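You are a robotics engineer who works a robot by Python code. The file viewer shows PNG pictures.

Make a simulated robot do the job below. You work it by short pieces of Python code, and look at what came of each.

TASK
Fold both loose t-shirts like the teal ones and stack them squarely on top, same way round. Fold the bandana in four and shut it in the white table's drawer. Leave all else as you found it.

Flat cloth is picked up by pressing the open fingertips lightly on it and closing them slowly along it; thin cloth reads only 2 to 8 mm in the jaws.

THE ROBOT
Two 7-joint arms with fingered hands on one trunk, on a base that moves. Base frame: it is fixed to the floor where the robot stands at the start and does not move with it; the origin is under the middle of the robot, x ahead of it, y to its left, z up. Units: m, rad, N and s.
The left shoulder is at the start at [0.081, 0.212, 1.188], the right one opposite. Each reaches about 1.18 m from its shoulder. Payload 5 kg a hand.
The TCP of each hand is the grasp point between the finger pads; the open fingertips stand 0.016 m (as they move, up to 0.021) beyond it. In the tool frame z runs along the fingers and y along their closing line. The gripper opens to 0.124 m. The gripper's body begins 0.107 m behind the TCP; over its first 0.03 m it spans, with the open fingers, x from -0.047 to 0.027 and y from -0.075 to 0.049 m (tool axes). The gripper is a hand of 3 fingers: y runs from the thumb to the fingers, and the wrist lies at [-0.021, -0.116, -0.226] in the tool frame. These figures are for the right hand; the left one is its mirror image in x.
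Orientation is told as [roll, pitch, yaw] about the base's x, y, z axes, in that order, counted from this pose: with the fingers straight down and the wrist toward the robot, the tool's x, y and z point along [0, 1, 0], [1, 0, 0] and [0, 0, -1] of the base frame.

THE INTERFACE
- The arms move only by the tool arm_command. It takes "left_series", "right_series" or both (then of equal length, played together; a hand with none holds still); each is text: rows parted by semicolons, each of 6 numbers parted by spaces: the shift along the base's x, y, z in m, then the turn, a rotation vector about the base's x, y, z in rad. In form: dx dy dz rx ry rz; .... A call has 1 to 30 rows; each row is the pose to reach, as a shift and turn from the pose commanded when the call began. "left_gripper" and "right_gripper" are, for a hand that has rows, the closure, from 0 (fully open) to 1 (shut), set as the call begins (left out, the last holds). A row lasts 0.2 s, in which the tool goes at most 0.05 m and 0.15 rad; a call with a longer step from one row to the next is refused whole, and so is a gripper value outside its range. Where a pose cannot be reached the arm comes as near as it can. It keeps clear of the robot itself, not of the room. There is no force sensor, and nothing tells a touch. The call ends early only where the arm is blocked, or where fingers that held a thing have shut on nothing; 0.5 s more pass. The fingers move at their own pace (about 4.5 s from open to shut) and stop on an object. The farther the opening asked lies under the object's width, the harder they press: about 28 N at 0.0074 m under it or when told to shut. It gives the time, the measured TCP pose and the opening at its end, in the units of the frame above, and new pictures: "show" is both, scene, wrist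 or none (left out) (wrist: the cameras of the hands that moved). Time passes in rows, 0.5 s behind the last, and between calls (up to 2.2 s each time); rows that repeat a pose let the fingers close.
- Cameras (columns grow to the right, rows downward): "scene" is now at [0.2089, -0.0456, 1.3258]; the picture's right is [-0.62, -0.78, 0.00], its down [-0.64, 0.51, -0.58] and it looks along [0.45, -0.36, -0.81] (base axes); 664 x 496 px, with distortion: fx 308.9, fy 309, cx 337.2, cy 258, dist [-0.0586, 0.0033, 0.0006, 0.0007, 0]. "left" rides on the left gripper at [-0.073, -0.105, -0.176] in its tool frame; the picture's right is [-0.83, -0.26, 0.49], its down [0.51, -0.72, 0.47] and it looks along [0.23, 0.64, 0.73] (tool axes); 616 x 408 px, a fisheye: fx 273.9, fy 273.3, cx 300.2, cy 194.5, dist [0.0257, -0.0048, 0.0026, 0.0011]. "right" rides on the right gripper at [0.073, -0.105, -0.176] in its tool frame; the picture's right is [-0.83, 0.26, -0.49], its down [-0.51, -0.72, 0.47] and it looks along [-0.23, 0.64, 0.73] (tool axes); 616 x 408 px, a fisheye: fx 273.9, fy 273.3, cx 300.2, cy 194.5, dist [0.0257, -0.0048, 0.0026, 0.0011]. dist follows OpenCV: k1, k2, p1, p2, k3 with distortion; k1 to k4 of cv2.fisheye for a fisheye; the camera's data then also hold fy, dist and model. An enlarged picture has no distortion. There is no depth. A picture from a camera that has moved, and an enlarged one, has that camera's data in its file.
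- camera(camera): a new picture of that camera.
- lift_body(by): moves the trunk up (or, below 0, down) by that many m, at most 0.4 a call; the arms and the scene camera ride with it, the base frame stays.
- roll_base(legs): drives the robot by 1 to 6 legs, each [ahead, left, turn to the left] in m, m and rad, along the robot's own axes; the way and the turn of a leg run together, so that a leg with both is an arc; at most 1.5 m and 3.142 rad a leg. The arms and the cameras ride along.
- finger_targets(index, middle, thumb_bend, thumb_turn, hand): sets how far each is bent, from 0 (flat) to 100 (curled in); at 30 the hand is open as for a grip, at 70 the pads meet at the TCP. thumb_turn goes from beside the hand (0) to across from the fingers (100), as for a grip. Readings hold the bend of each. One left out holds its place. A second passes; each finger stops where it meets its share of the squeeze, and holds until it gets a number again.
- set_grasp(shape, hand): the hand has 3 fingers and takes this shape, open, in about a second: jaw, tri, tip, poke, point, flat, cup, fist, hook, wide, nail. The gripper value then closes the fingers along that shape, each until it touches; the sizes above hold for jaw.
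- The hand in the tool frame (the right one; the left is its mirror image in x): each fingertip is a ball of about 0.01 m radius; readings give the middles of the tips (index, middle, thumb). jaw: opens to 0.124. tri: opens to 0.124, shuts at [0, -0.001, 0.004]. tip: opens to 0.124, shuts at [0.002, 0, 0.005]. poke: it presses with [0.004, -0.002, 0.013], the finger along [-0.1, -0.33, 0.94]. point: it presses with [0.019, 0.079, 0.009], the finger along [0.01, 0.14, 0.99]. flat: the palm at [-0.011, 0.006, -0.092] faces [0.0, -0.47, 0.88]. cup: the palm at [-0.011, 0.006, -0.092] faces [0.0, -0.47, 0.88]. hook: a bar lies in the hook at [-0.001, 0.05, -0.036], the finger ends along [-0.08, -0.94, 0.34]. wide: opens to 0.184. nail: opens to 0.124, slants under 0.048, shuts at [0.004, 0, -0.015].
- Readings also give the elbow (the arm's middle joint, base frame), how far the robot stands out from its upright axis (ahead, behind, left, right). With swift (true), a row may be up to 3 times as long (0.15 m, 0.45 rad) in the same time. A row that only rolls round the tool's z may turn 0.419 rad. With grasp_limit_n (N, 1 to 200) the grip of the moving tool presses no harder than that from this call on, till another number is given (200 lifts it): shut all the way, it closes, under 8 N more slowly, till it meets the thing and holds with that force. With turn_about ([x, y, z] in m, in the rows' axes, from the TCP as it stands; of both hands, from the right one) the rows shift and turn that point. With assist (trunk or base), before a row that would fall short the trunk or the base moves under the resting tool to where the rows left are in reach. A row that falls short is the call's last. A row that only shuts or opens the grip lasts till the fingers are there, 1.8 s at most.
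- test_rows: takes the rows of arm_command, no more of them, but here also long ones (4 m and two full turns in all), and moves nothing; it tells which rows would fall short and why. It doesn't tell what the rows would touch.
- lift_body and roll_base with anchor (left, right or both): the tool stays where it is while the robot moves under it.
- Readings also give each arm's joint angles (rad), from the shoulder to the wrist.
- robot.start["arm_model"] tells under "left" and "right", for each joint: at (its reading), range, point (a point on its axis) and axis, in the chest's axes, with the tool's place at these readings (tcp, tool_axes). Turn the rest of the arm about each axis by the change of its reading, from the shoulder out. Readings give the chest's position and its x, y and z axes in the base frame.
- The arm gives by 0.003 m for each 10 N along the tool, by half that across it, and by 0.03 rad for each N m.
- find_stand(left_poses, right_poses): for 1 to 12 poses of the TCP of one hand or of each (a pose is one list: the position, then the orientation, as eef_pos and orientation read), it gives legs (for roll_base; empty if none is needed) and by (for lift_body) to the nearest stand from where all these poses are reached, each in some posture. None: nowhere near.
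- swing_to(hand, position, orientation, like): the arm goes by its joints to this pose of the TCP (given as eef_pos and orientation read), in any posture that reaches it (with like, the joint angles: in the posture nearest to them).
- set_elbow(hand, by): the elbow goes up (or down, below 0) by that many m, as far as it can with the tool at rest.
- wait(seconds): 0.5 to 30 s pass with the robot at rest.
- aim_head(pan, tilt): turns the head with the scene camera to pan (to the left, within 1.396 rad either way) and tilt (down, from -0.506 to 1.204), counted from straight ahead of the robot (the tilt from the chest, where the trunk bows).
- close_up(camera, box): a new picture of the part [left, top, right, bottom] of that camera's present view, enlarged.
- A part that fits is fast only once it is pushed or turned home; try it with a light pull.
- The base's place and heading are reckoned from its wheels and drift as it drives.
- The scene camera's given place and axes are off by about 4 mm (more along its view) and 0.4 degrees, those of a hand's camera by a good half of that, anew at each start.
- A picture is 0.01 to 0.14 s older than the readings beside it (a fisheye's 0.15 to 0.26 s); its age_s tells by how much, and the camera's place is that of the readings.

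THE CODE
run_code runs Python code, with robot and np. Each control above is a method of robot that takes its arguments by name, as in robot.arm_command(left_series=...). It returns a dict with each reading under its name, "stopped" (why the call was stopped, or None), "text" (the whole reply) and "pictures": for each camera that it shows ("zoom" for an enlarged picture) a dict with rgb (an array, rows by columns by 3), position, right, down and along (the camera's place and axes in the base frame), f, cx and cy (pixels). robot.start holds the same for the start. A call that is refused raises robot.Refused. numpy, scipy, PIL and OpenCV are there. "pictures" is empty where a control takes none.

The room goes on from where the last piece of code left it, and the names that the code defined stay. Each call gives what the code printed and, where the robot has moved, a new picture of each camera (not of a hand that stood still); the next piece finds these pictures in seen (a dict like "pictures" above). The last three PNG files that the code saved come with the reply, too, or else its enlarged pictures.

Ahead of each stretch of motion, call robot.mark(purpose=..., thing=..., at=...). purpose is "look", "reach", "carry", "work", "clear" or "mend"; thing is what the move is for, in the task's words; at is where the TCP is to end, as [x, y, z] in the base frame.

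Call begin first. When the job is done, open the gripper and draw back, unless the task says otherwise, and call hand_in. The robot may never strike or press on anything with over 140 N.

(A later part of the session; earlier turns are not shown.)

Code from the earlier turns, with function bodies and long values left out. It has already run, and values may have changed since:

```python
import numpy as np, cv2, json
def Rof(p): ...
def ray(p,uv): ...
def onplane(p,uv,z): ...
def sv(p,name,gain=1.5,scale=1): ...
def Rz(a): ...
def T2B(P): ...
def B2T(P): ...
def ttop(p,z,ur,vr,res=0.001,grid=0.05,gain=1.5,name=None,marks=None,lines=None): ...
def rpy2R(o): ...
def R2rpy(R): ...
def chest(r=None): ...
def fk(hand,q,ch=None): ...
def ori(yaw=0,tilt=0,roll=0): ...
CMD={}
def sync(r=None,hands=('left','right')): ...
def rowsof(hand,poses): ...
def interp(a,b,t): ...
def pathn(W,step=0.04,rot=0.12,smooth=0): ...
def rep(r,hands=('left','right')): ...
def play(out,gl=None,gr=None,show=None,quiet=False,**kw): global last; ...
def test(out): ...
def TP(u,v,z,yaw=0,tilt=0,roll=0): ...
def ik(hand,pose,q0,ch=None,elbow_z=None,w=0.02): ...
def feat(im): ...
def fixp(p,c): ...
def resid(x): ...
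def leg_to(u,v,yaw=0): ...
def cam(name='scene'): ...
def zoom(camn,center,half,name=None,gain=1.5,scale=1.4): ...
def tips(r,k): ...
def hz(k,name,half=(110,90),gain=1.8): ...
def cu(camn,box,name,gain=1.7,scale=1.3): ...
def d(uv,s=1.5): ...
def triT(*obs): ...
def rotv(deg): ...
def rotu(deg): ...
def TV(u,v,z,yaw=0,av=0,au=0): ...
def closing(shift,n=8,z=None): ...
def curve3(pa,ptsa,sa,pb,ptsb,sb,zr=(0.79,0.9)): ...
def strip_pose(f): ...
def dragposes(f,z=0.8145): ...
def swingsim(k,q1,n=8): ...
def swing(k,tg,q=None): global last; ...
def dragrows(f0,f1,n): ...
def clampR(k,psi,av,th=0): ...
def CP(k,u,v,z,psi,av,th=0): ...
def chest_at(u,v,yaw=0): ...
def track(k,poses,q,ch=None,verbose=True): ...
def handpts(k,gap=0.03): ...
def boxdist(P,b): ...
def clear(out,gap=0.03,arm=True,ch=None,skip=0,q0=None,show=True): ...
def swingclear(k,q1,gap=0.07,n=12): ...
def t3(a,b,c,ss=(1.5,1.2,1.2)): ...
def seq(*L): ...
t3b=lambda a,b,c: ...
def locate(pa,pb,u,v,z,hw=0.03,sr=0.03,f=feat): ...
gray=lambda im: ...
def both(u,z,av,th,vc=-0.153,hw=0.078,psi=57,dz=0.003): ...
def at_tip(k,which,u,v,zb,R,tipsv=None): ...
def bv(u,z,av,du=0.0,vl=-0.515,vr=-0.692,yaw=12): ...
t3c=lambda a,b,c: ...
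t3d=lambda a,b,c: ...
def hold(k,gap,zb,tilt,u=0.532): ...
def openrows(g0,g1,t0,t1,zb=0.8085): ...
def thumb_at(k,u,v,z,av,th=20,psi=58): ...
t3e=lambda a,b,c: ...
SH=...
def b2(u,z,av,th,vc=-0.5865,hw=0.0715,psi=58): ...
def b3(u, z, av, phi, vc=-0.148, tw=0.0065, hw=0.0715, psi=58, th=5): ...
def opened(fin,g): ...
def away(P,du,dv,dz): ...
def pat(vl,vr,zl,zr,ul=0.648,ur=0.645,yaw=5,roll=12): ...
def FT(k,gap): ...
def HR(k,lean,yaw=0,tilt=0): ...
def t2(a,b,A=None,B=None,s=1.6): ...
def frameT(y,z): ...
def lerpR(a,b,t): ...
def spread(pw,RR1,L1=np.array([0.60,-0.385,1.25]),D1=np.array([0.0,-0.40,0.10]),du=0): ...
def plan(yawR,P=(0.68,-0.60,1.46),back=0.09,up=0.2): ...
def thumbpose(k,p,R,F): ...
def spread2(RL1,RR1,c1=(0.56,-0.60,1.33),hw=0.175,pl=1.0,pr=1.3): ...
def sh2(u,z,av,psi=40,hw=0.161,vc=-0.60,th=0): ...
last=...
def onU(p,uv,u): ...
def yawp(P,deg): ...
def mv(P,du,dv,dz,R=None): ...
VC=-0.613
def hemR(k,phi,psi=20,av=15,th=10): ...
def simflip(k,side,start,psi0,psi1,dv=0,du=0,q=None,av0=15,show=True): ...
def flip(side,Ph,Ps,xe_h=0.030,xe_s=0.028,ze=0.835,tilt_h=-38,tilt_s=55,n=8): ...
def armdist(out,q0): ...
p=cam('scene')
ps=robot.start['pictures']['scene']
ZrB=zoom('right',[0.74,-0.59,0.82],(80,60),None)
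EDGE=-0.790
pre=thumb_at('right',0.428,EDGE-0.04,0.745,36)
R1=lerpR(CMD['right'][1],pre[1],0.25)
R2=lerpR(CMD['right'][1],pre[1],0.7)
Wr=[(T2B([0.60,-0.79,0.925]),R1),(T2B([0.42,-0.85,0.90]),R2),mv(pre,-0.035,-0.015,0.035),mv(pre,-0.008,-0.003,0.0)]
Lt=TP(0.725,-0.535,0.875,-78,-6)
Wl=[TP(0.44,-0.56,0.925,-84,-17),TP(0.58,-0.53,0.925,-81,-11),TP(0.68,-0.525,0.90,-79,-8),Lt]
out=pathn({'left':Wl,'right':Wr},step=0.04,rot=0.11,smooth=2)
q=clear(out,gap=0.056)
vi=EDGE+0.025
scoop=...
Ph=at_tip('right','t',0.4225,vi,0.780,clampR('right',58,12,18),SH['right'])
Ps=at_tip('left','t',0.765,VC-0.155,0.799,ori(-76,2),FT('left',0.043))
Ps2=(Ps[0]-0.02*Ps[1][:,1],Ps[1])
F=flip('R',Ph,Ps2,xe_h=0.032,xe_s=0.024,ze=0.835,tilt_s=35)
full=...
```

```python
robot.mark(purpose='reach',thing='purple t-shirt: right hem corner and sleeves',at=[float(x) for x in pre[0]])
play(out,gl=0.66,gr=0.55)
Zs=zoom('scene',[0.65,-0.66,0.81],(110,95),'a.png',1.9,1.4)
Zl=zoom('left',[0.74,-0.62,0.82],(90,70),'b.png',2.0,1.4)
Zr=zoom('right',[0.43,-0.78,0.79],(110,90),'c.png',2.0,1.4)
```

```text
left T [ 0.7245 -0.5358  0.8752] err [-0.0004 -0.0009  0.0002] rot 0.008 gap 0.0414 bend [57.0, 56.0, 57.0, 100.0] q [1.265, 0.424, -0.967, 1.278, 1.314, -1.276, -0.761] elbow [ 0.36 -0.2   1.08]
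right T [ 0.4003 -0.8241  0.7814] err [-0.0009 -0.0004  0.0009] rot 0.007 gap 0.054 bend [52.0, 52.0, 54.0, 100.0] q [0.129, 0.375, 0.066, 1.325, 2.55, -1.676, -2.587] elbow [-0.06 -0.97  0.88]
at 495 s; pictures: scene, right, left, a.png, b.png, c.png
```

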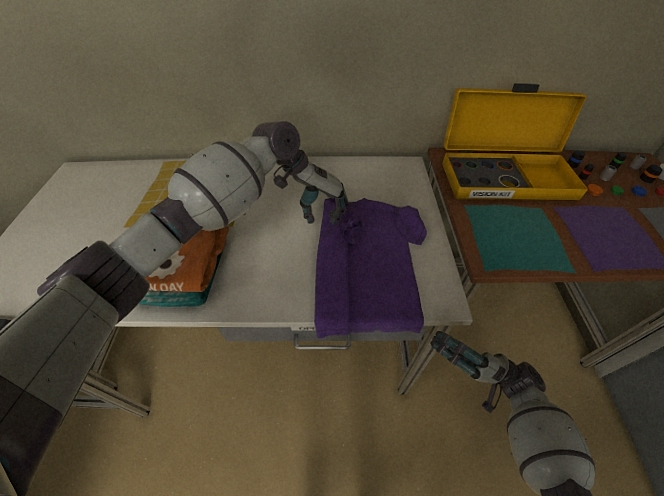

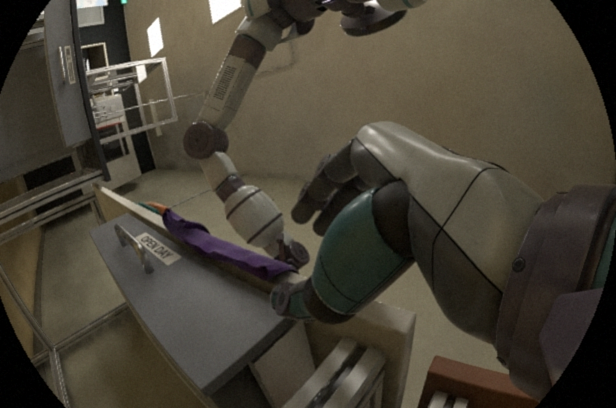

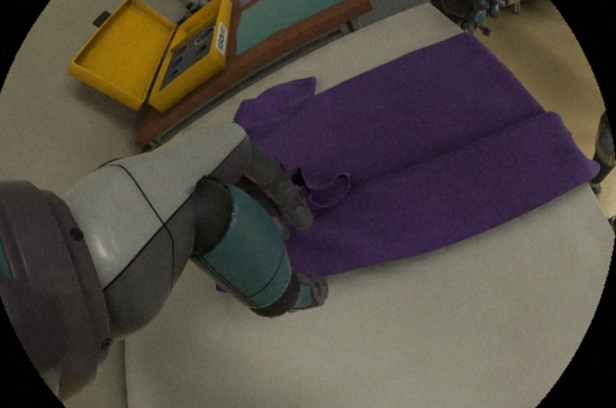

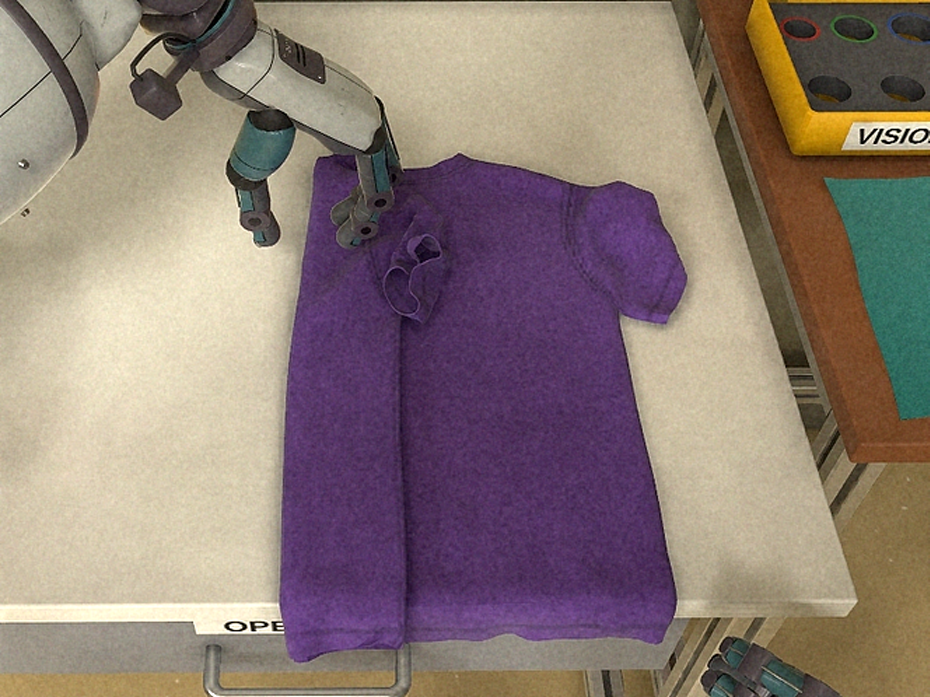

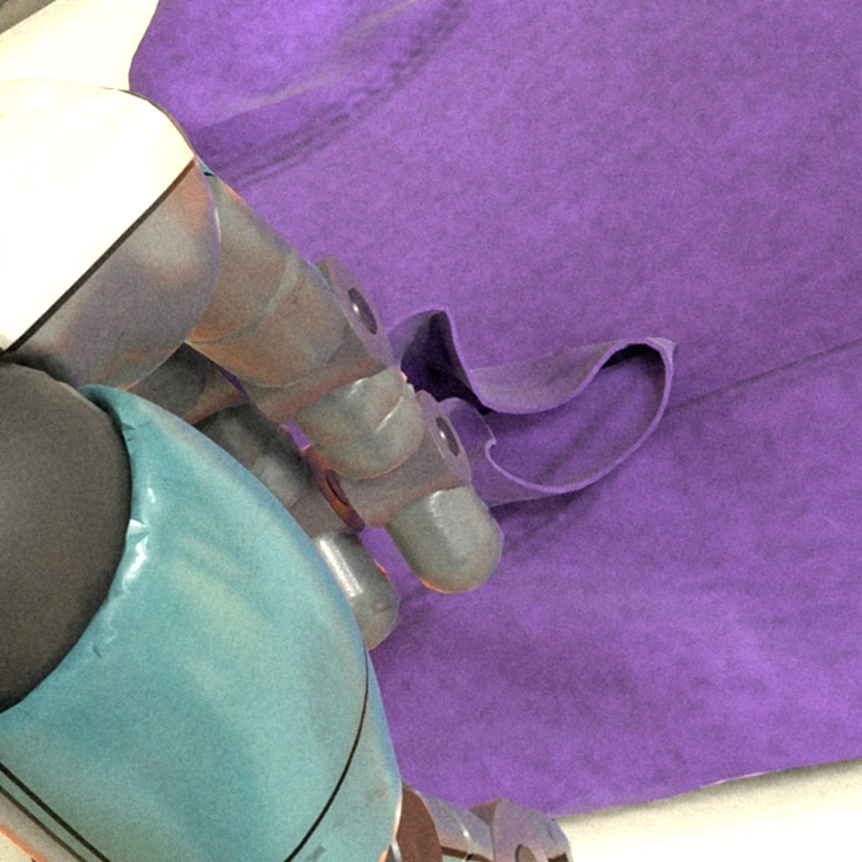

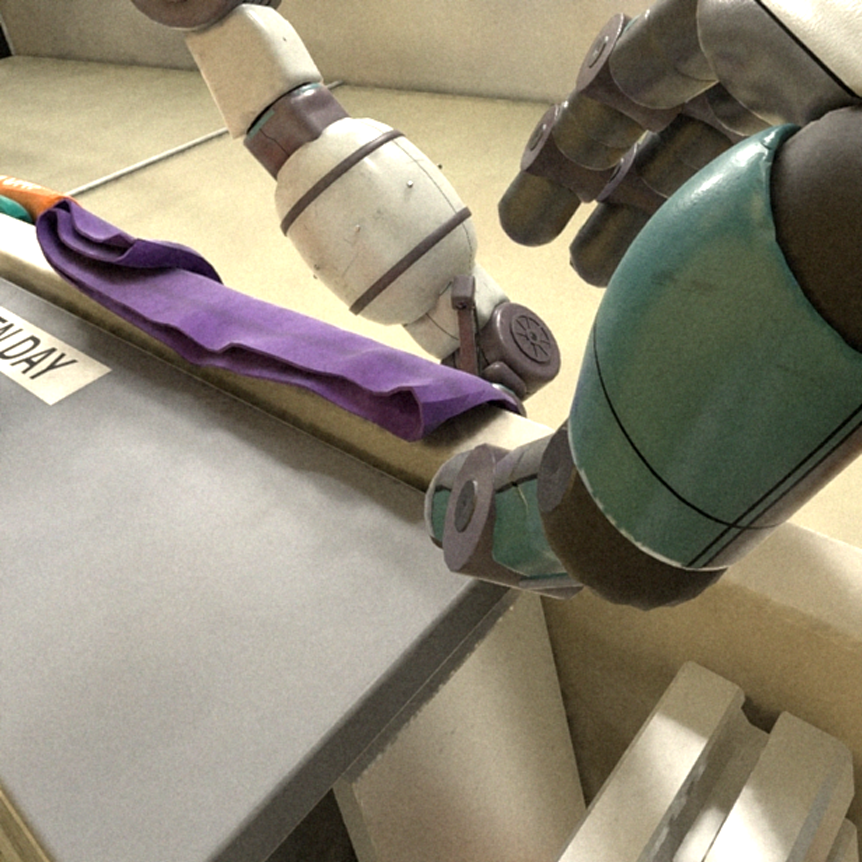

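```python
def tri2(A,a,B,b,sa=1.4,sb=1.4):
    o=[];dd=[]
    for P_,uv,s in ((A,a,sa),(B,b,sb)):
        X0=onplane(P_,d(uv,s),0.5)[0]; c=np.array(P_['position']); 
        r_=ray(P_,d(uv,s)); r_=np.array(r_).reshape(-1,3)[0]
        o.append(c); dd.append(r_/np.linalg.norm(r_))
    M=sum(np.eye(3)-np.outer(x,x) for x in dd); b_=sum((np.eye(3)-np.outer(x,x))@c for x,c in zip(dd,o))
    X=np.linalg.solve(M,b_); e=[np.linalg.norm(np.cross(X-c,x)) for x,c in zip(dd,o)]
    return B2T(X).round(4),np.round(e,4)
print('hem corner R',tri2(Zs,(661,643),Zr,(418,440)))
print('hem notch',tri2(Zs,(510,633),Zr,(240,345)))
print('cuff near top',tri2(Zs,(403,314),Zl,(668,345)),tri2(Zs,(403,314),ZrB,(180,415)))
print('cuff far top',tri2(Zs,(440,255),Zl,(442,310)),tri2(Zs,(440,255),ZrB,(380,533)))
print('cuff mid',tri2(Zl,(492,442),ZrB,(390,440)))
print('base near',tri2(Zs,(423,323),ZrB,(145,475)))
ttop(Zs,0.803,(0.38,0.95),(-0.90,-0.45),res=0.0007,name='t.png',gain=2.0)
```

```text
hem corner R (array([ 0.4296, -0.7875,  0.7663]), array([0.0015, 0.0015]))
hem notch (array([ 0.4332, -0.6842,  0.7755]), array([0.0025, 0.0025]))
cuff near top (array([ 0.6773, -0.6145,  0.8234]), array([0.0025, 0.0025])) (array([ 0.6822, -0.6135,  0.8141]), array([0.0007, 0.0007]))
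cuff far top (array([ 0.7271, -0.6427,  0.8349]), array([0.0003, 0.0003])) (array([ 0.7243, -0.6421,  0.8391]), array([0.0008, 0.0008]))
cuff mid (array([ 0.7239, -0.6071,  0.8276]), array([0.0006, 0.0006]))
base near (array([ 0.68  , -0.6287,  0.8077]), array([0.0008, 0.0008]))
at 495 s; pictures: t.png
```

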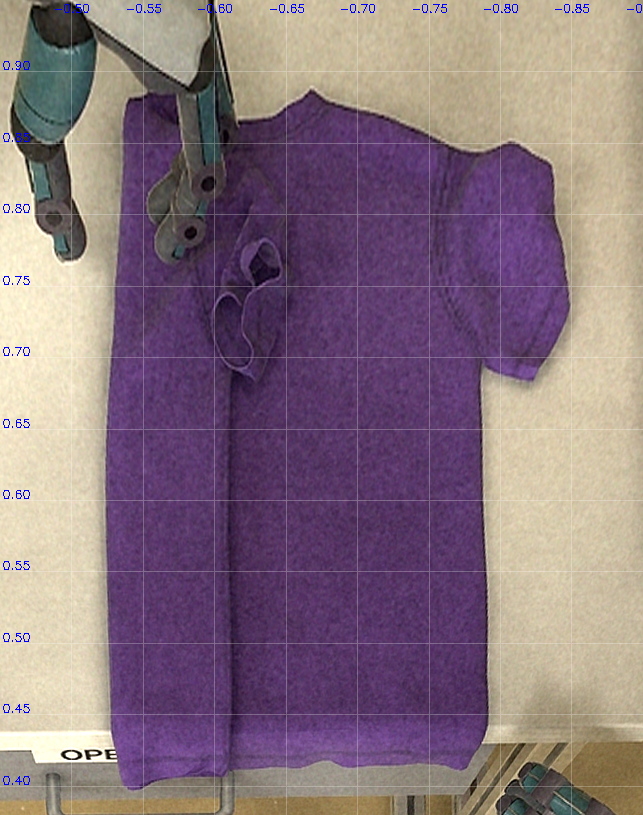

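```python
vi=-0.7885+0.025
scoop=[thumb_at('right',0.434,vi-0.03,0.746,39),thumb_at('right',0.438,vi,0.748,40),thumb_at('right',0.4385,vi,0.757,40),thumb_at('right',0.428,vi,0.770,30),thumb_at('right',0.4235,vi,0.783,18)]
Rb=ori(-80,-12)
B0=at_tip('left','f',0.722,-0.583,0.820,Rb)
Wl=[interp(CMD['left'],B0,t) for t in (0.3,0.55,0.7,0.87,1)]
out=pathn({'left':Wl,'right':scoop},step=[0.018,0.014,0.008,0.009,0.009],rot=0.09)
r_=test(out); clear(out,gap=0.055)
if 'every row' in r_['text']:
    play(out)
    print(tips(last,'left'),tips(last,'right'))
    Zs=zoom('scene',[0.62,-0.68,0.81],(100,90),'a.png',1.9,1.4)
    Zr=zoom('right',[0.43,-0.77,0.79],(90,70),'c.png',2.0,1.4)
```

```text
13 rows: every row is in reach
left fingertips at the last pose, as now bent (base frame): [[0.78, -0.488, 0.83], [0.804, -0.48, 0.83], [0.77, -0.427, 0.844]]
right fingertips at the last pose, as now bent (base frame): [[0.505, -0.68, 0.857], [0.525, -0.69, 0.863], [0.524, -0.705, 0.786]]
left clear {'table': (0.018, 12, 0), 'drawer': (0.04, 12, 0)} ik worst 0.0 q end [ 1.27  0.37 -1.04  1.24  1.24 -1.3  -0.73]
right clear {'table': (0.005, 9, 2), 'drawer': (0.008, 7, 2)} ik worst 0.0 q end [ 0.03  0.37  0.01  1.62  2.51 -1.28 -2.28]
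left T [ 0.7142 -0.5555  0.8411] err [ 0.0009 -0.0009  0.0001] rot 0.009 gap 0.0414 bend [57.0, 56.0, 57.0, 100.0] q [1.272, 0.37, -1.033, 1.241, 1.239, -1.299, -0.742] elbow [ 0.37 -0.23  1.08]
right T [ 0.4164 -0.7546  0.8233] err [-0.0002 -0.0003  0.0008] rot 0.009 gap 0.054 bend [52.0, 52.0, 54.0, 100.0] q [0.035, 0.316, 0.072, 1.62, 2.44, -1.316, -2.224] elbow [-0.11 -0.95  0.88]
[[ 0.71   -0.5859  0.8305]
 [ 0.7351 -0.5824  0.8298]
 [ 0.7093 -0.524   0.8439]] [[ 0.4084 -0.7352  0.856 ]
 [ 0.4266 -0.7476  0.8618]
 [ 0.423  -0.7622  0.7858]]
at 498 s; pictures: scene, right, left, a.png, c.png
```

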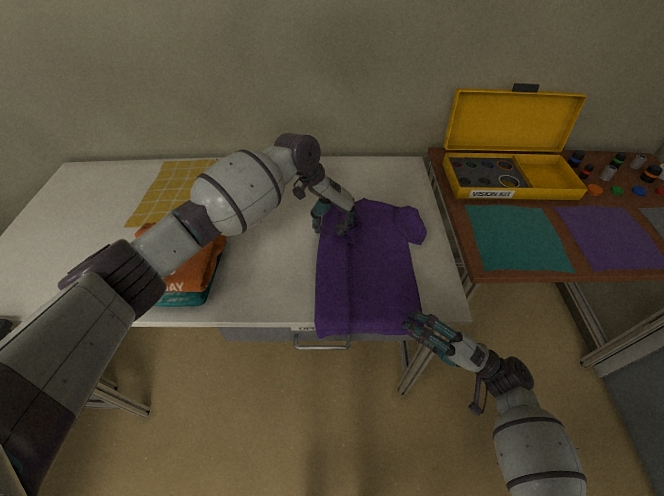

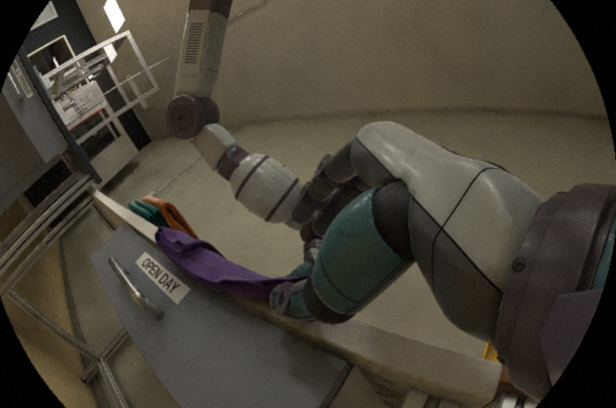

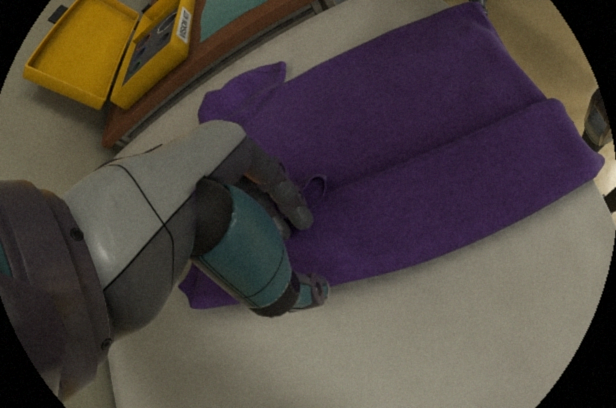

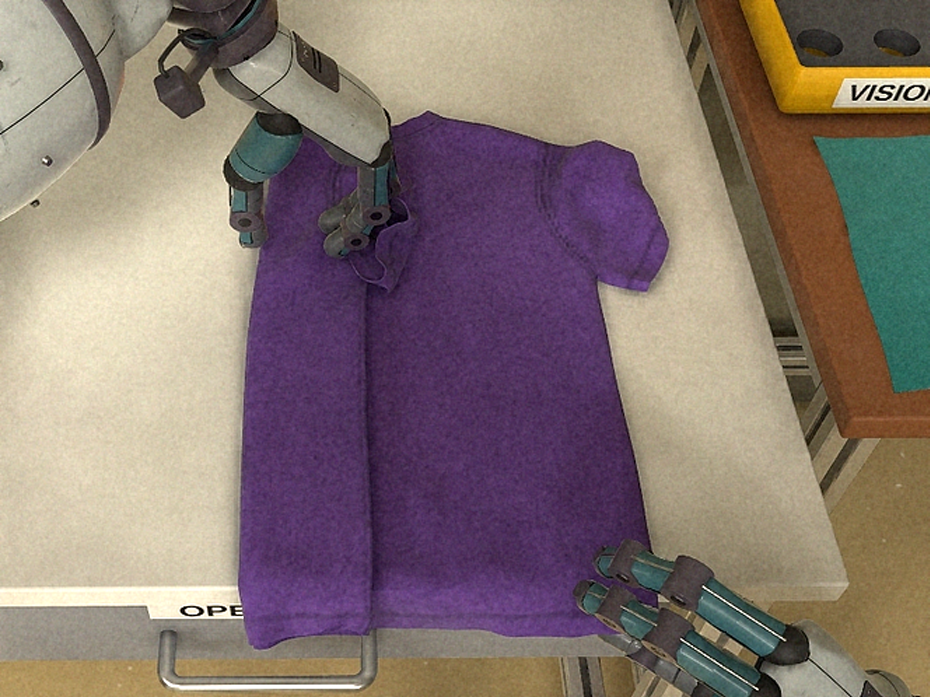

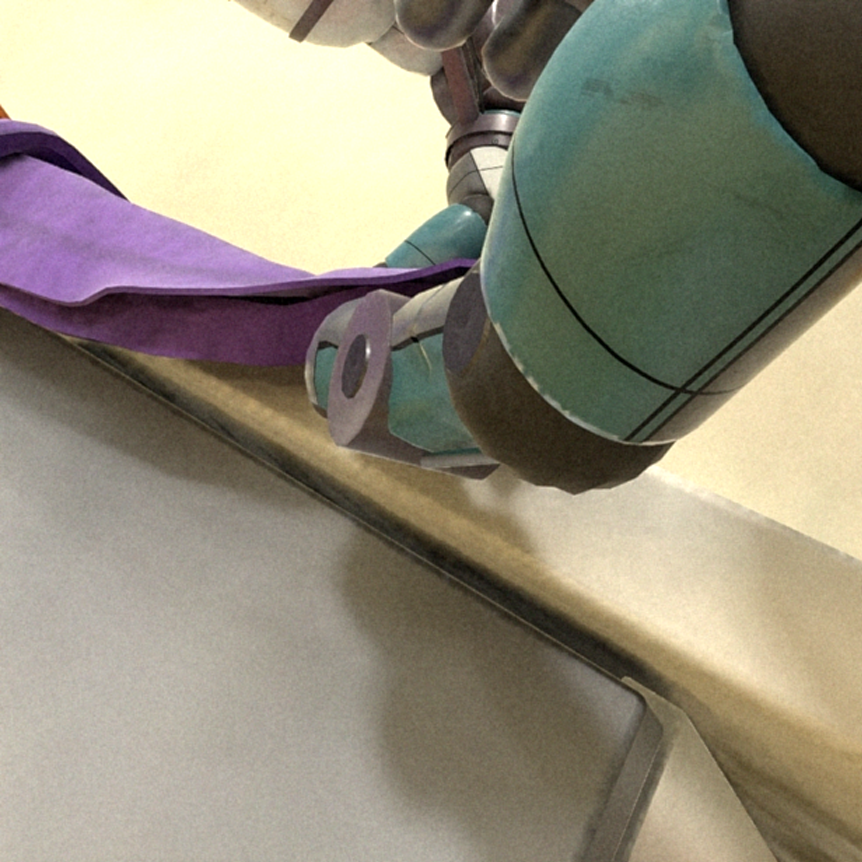

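```python
Ph=at_tip('right','t',0.4225,vi,0.780,clampR('right',58,12,18),SH['right'])
Rr=[interp(CMD['right'],Ph,min(1,(i+1)/9)) for i in range(13)]
Rr=[(p_+np.array([0,0,0.00003*i]),R_) for i,(p_,R_) in enumerate(Rr)]
vs=np.linspace(-0.583,-0.69,10)[1:]; zs=[0.819,0.818,0.817,0.816,0.8155,0.815,0.815,0.816,0.819]
Ll=[at_tip('left','f',0.722,v_,z_,Rb) for v_,z_ in zip(vs,zs)]
up=at_tip('left','t',0.765,-0.72,0.865,ori(-77,-2))
Ll+=[interp(mv(Ll[-1],0,0,0),up,t) for t in (0.25,0.5,0.78,1)]
Ll[9]=mv(Ll[9],0,0,0.008); Ll[10]=mv(Ll[10],0,0,0.012); Ll[11]=mv(Ll[11],0,0,0.007)
out={'left':Ll,'right':Rr}
r_=test(out); clear(out,gap=0.04)
if 'every row' in r_['text']:
    robot.mark(purpose='work',thing='purple t-shirt: clamp hem corner, brush the left sleeve flat',at=[float(x) for x in up[0]])
    play(out,gr=1.0)
    print(tips(last,'left'),tips(last,'right'))
    Zs=zoom('scene',[0.65,-0.68,0.81],(100,90),'a.png',1.9,1.4)
    Zl=zoom('left',[0.74,-0.76,0.82],(130,110),'b.png',2.0,1.4)
    Zr=zoom('right',[0.43,-0.77,0.79],(90,70),'c.png',2.0,1.4)
```

```text
13 rows: every row is in reach
left fingertips at the last pose, as now bent (base frame): [[0.87, -0.675, 0.872], [0.893, -0.666, 0.872], [0.855, -0.613, 0.875]]
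right fingertips at the last pose, as now bent (base frame): [[0.512, -0.69, 0.838], [0.533, -0.699, 0.842], [0.525, -0.713, 0.765]]
left clear {'table': (0.015, 6, 0), 'drawer': (0.037, 6, 0)} ik worst 0.0 q end [ 1.37  0.03 -1.    0.89  1.23 -1.15 -0.74]
right clear {'table': (0.008, 6, 2), 'drawer': (0.022, 12, 2)} ik worst 0.0 q end [ 0.05  0.32  0.06  1.56  2.46 -1.31 -2.18]
left T [ 0.772  -0.7515  0.8778] err [ 0.0002 -0.0003  0.0001] rot 0.010 gap 0.0414 bend [56.0, 56.0, 57.0, 100.0] q [1.365, 0.028, -0.984, 0.883, 1.227, -1.154, -0.757] elbow [ 0.41 -0.39  1.11]
right T [ 0.419  -0.7636  0.8033] err [-0.0009  0.0001  0.0015] rot 0.009 gap 0.0 bend [70.0, 71.0, 70.0, 100.0] q [0.049, 0.319, 0.068, 1.559, 2.452, -1.325, -2.176] elbow [-0.1  -0.95  0.88]
[[ 0.7696 -0.7834  0.8725]
 [ 0.7945 -0.7787  0.8719]
 [ 0.7655 -0.7202  0.8751]] [[ 0.4131 -0.7535  0.802 ]
 [ 0.4351 -0.767   0.809 ]
 [ 0.4226 -0.7633  0.7938]]
at 501 s; pictures: scene, right, left, a.png, b.png, c.png
```

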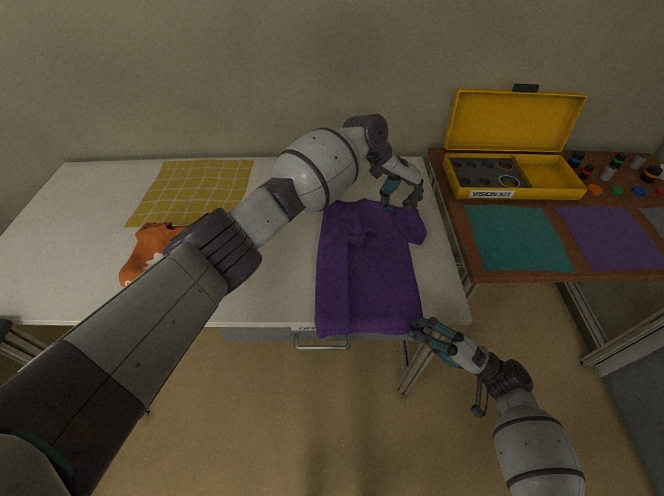

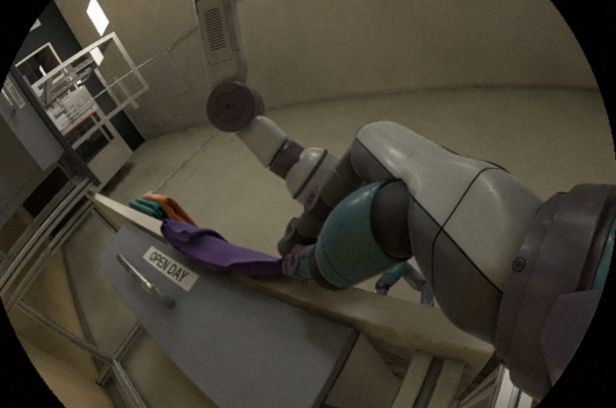

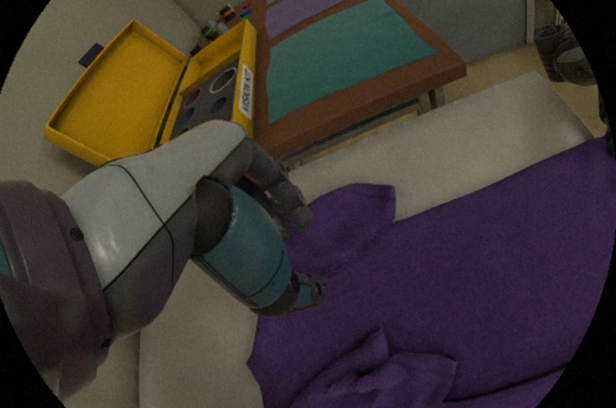

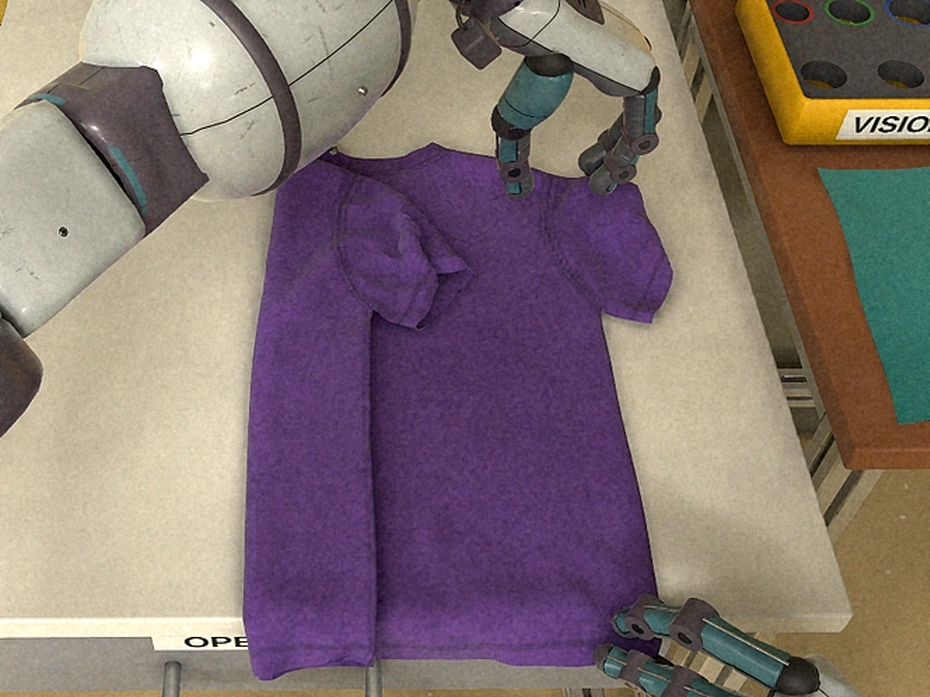

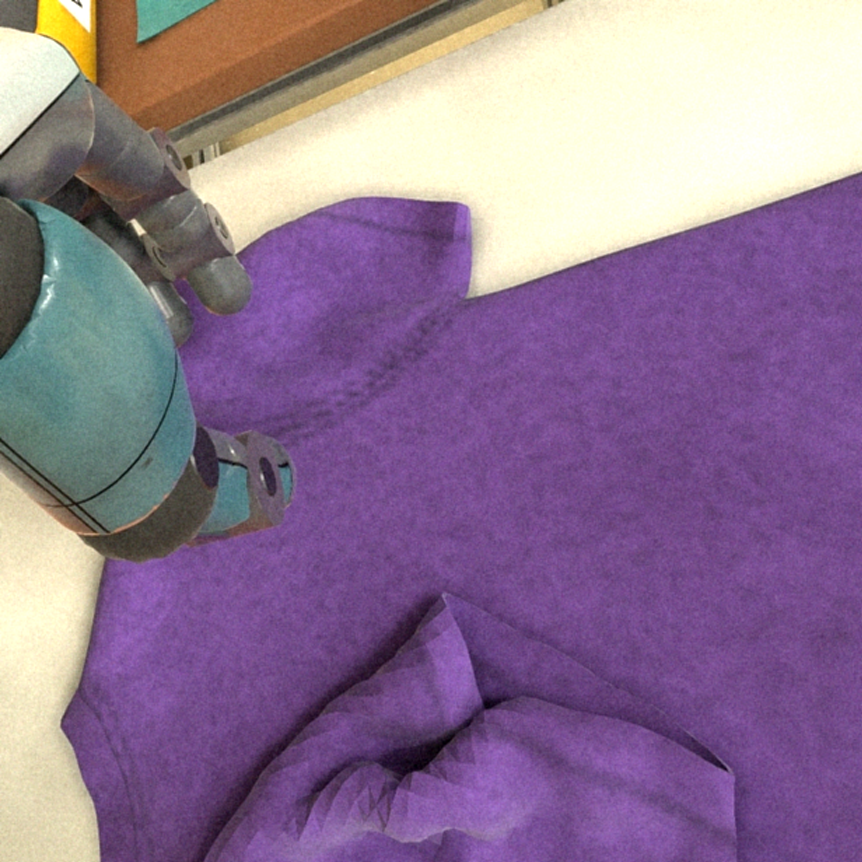

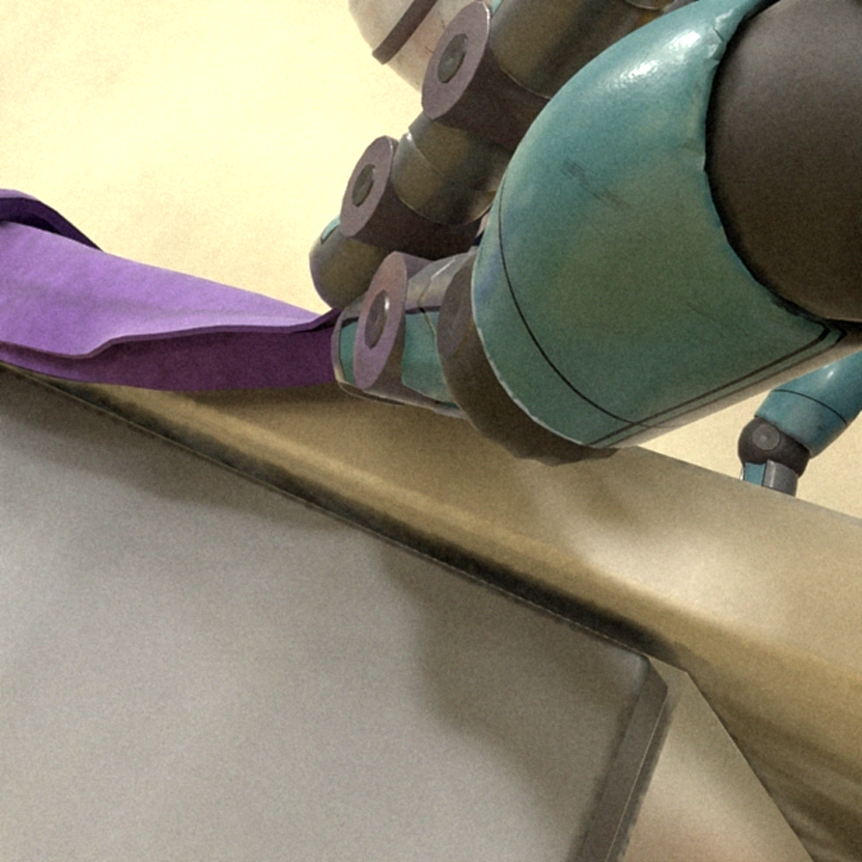

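```python
Ps=at_tip('left','t',0.765,VC-0.157,0.799,ori(-76,2),FT('left',0.043))
out=pathn({'left':[mv(Ps,0,0.006,0.035),mv(Ps,0,0,0.01),Ps]},step=[0.025,0.013,0.005],rot=0.1)
r_=test(out)
if 'every row' in r_['text']:
    robot.mark(purpose='reach',thing='purple t-shirt: right sleeve',at=[float(x) for x in Ps[0]])
    play(out); print(tips(last,'left'))
    Zs=zoom('scene',[0.72,-0.74,0.81],(70,60),'a.png',1.9,1.4)
    Zl=zoom('left',[0.76,-0.80,0.81],(100,90),'b.png',2.0,1.4)
```

```text
7 rows: every row is in reach
left fingertips at the last pose, as now bent (base frame): [[0.879, -0.725, 0.81], [0.902, -0.715, 0.81], [0.863, -0.663, 0.809]]
left T [ 0.773  -0.8027  0.8168] err [ 0.0004 -0.0013  0.0027] rot 0.007 gap 0.0418 bend [56.0, 56.0, 57.0, 100.0] q [1.417, -0.044, -1.253, 0.684, 1.52, -0.901, -0.85] elbow [ 0.41 -0.42  1.12]
[[ 0.7714 -0.8349  0.8135]
 [ 0.7962 -0.8297  0.8131]
 [ 0.7659 -0.7719  0.8119]]
at 503 s; pictures: scene, left, a.png, b.png
```

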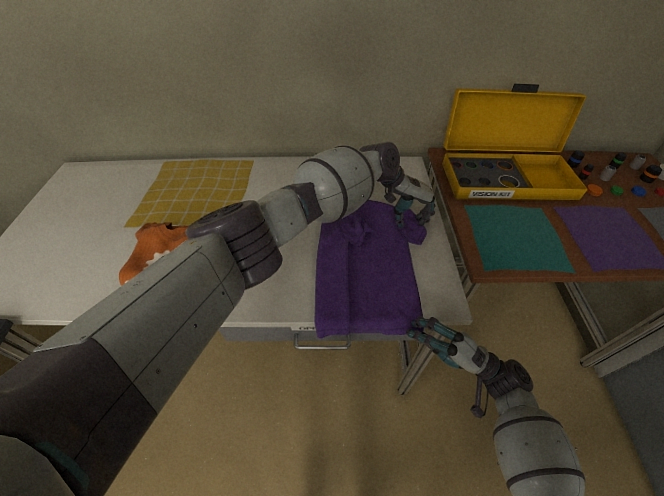

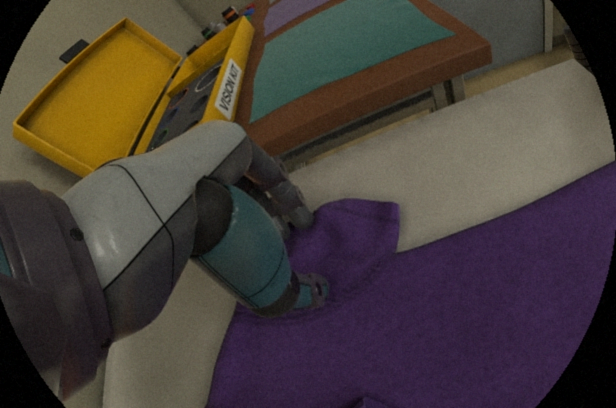

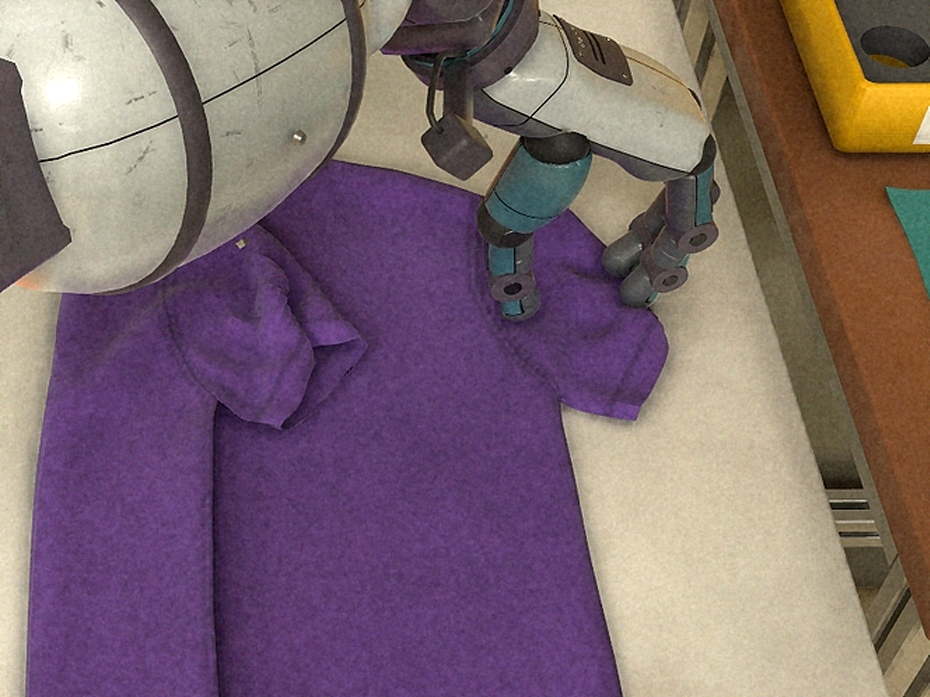

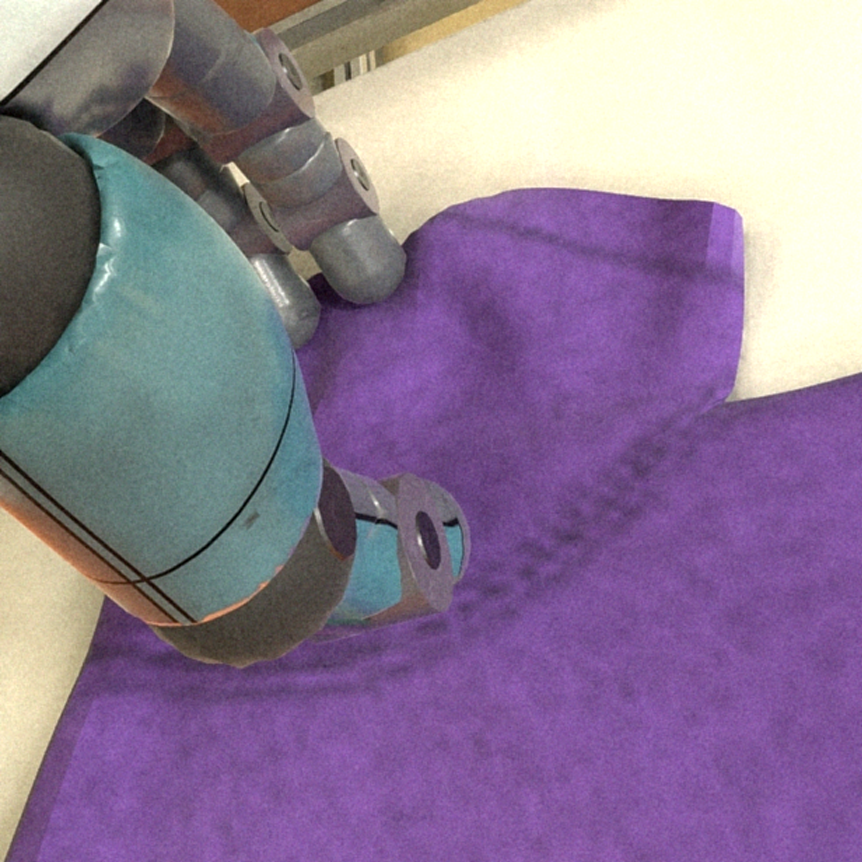

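```python
robot.mark(purpose='work',thing='purple t-shirt: pinch the right sleeve',at=[float(x) for x in Ps[0]-0.02*Ps[1][:,1]])
play(closing({'left':-0.02},12),gl=1.0); print(tips(last,'left'))
Zs=zoom('scene',[0.72,-0.74,0.81],(70,60),'a.png',1.9,1.4)
Zl=zoom('left',[0.76,-0.78,0.81],(100,90),'b.png',2.0,1.4)
F=flip('R',CMD['right'],CMD['left'],xe_h=0.032,xe_s=0.024,ze=0.835,tilt_s=35)
out=pathn(F,step=[.007,.01,.013,.015,.015,.015,.012,.012])
test(out); clear(out,gap=0.0); armdist(out,{k:np.array(last[k+'_joint angles']) for k in out})
for k in F: print(k,[B2T(x[0]).round(3).tolist() for x in F[k]])
```

```text
left T [ 0.7684 -0.7835  0.817 ] err [ 0.0006 -0.0015  0.0032] rot 0.008 gap 0.0 bend [70.0, 71.0, 70.0, 100.0] q [1.428, 0.023, -1.323, 0.771, 1.573, -0.873, -0.817] elbow [ 0.41 -0.39  1.13]
[[ 0.7602 -0.794   0.8114]
 [ 0.7846 -0.7843  0.8119]
 [ 0.7657 -0.7738  0.8113]]
25 rows: every row is in reach
left fingertips at the last pose, as now bent (base frame): [[0.841, -0.542, 0.834], [0.866, -0.534, 0.833], [0.849, -0.525, 0.825]]
right fingertips at the last pose, as now bent (base frame): [[0.493, -0.592, 0.831], [0.52, -0.588, 0.83], [0.505, -0.599, 0.839]]
right clear {'table': (0.009, 0, 2), 'drawer': (0.028, 0, 2)} ik worst 0.0 q end [ 0.94  0.48 -1.04  2.    0.81 -1.87 -0.35]
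left clear {'table': (0.005, 0, 0), 'drawer': (0.027, 0, 0)} ik worst 0.0 q end [ 1.19  0.25 -0.87  0.8   2.07 -1.07 -1.58]
arm distance (0.157, 24)
right [[0.42, -0.759, 0.825], [0.42, -0.746, 0.845], [0.42, -0.727, 0.86], [0.42, -0.704, 0.868], [0.42, -0.682, 0.869], [0.42, -0.662, 0.862], [0.42, -0.65, 0.85], [0.42, -0.645, 0.835]]
left [[0.768, -0.776, 0.836], [0.769, -0.761, 0.856], [0.769, -0.737, 0.87], [0.77, -0.709, 0.876], [0.77, -0.682, 0.875], [0.771, -0.658, 0.866], [0.771, -0.643, 0.852], [0.772, -0.637, 0.835]]
at 506 s; pictures: scene, left, a.png, b.png
```

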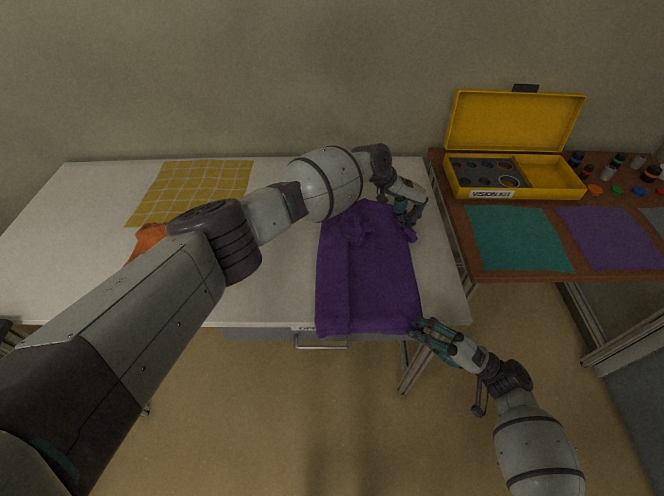

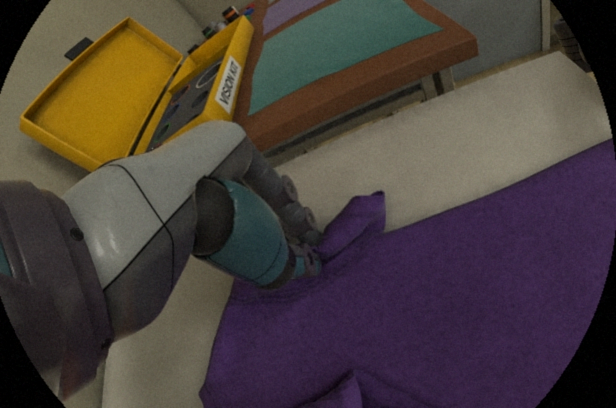

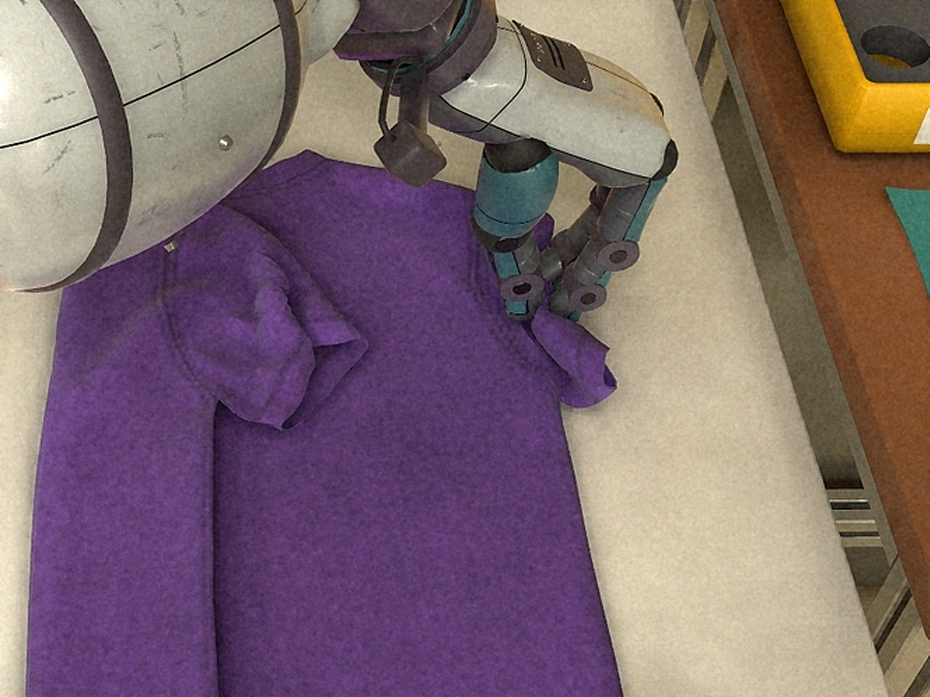

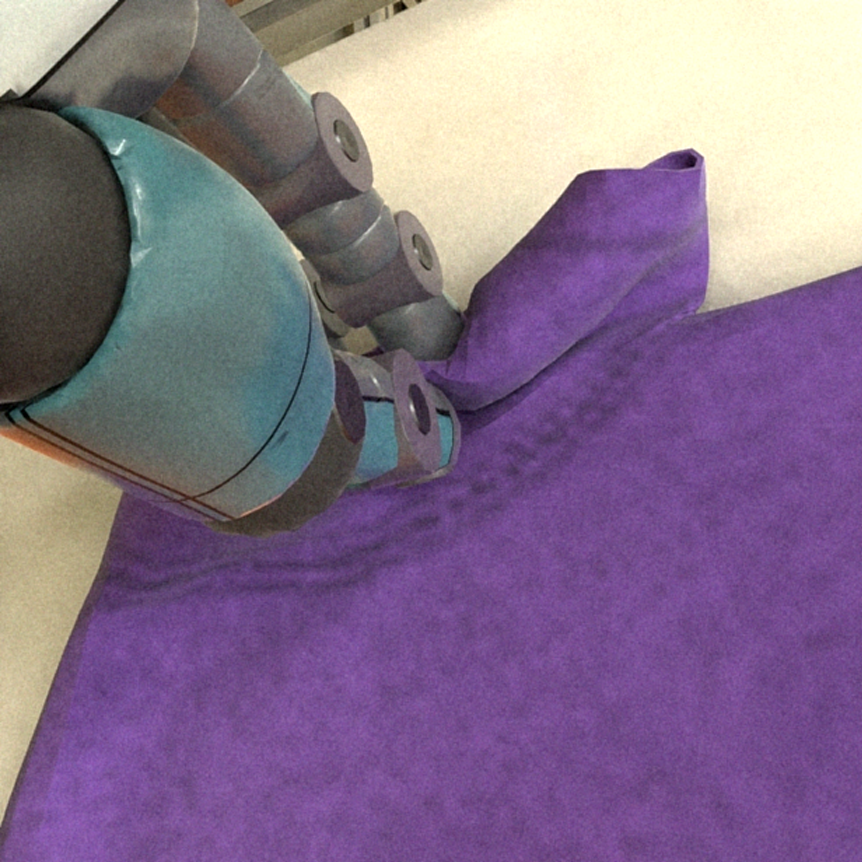

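```python
F=flip('R',CMD['right'],CMD['left'],xe_h=0.044,xe_s=0.034,ze=0.835,tilt_s=35)
out=pathn(F,step=[.007,.01,.013,.015,.015,.015,.012,.012])
r_=test(out)
if 'every row' in r_['text']:
    robot.mark(purpose='work',thing='purple t-shirt: fold the right side in',at=[float(x) for x in F['left'][-1][0]])
    play(out); print(tips(last,'left'),tips(last,'right'))
    Zs=zoom('scene',[0.65,-0.64,0.81],(100,90),'a.png',1.9,1.4)
    pl=cam('left'); ttop(pl,0.81,(0.38,0.95),(-0.85,-0.45),res=0.0007,name='t.png',gain=2.0)
    pr=cam('right'); sv(pr,'c.png',1.8,1.5)
```

```text
25 rows: every row is in reach
left fingertips at the last pose, as now bent (base frame): [[0.842, -0.552, 0.834], [0.868, -0.543, 0.833], [0.85, -0.535, 0.825]]
right fingertips at the last pose, as now bent (base frame): [[0.495, -0.604, 0.831], [0.521, -0.599, 0.83], [0.506, -0.611, 0.839]]
right T [ 0.4205 -0.6573  0.8367] err [ 0.0006 -0.0002  0.0017] rot 0.007 gap 0.0 bend [70.0, 71.0, 70.0, 100.0] q [1.007, 0.538, -1.112, 2.014, 0.876, -1.81, -0.311] elbow [ 0.27 -1.01  1.01]
left T [ 0.7719 -0.6477  0.8343] err [ 0.     -0.0007 -0.0007] rot 0.008 gap 0.0 bend [69.0, 71.0, 70.0, 100.0] q [1.187, 0.232, -0.852, 0.801, 2.046, -1.072, -1.578] elbow [ 0.36 -0.29  1.04]
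[[ 0.7611 -0.6587  0.8325]
 [ 0.7884 -0.6496  0.8315]
 [ 0.7706 -0.6437  0.8249]] [[ 0.4111 -0.658   0.8311]
 [ 0.4371 -0.6577  0.8293]
 [ 0.4223 -0.6654  0.8375]]
at 512 s; pictures: scene, right, left, a.png, t.png, c.png
```

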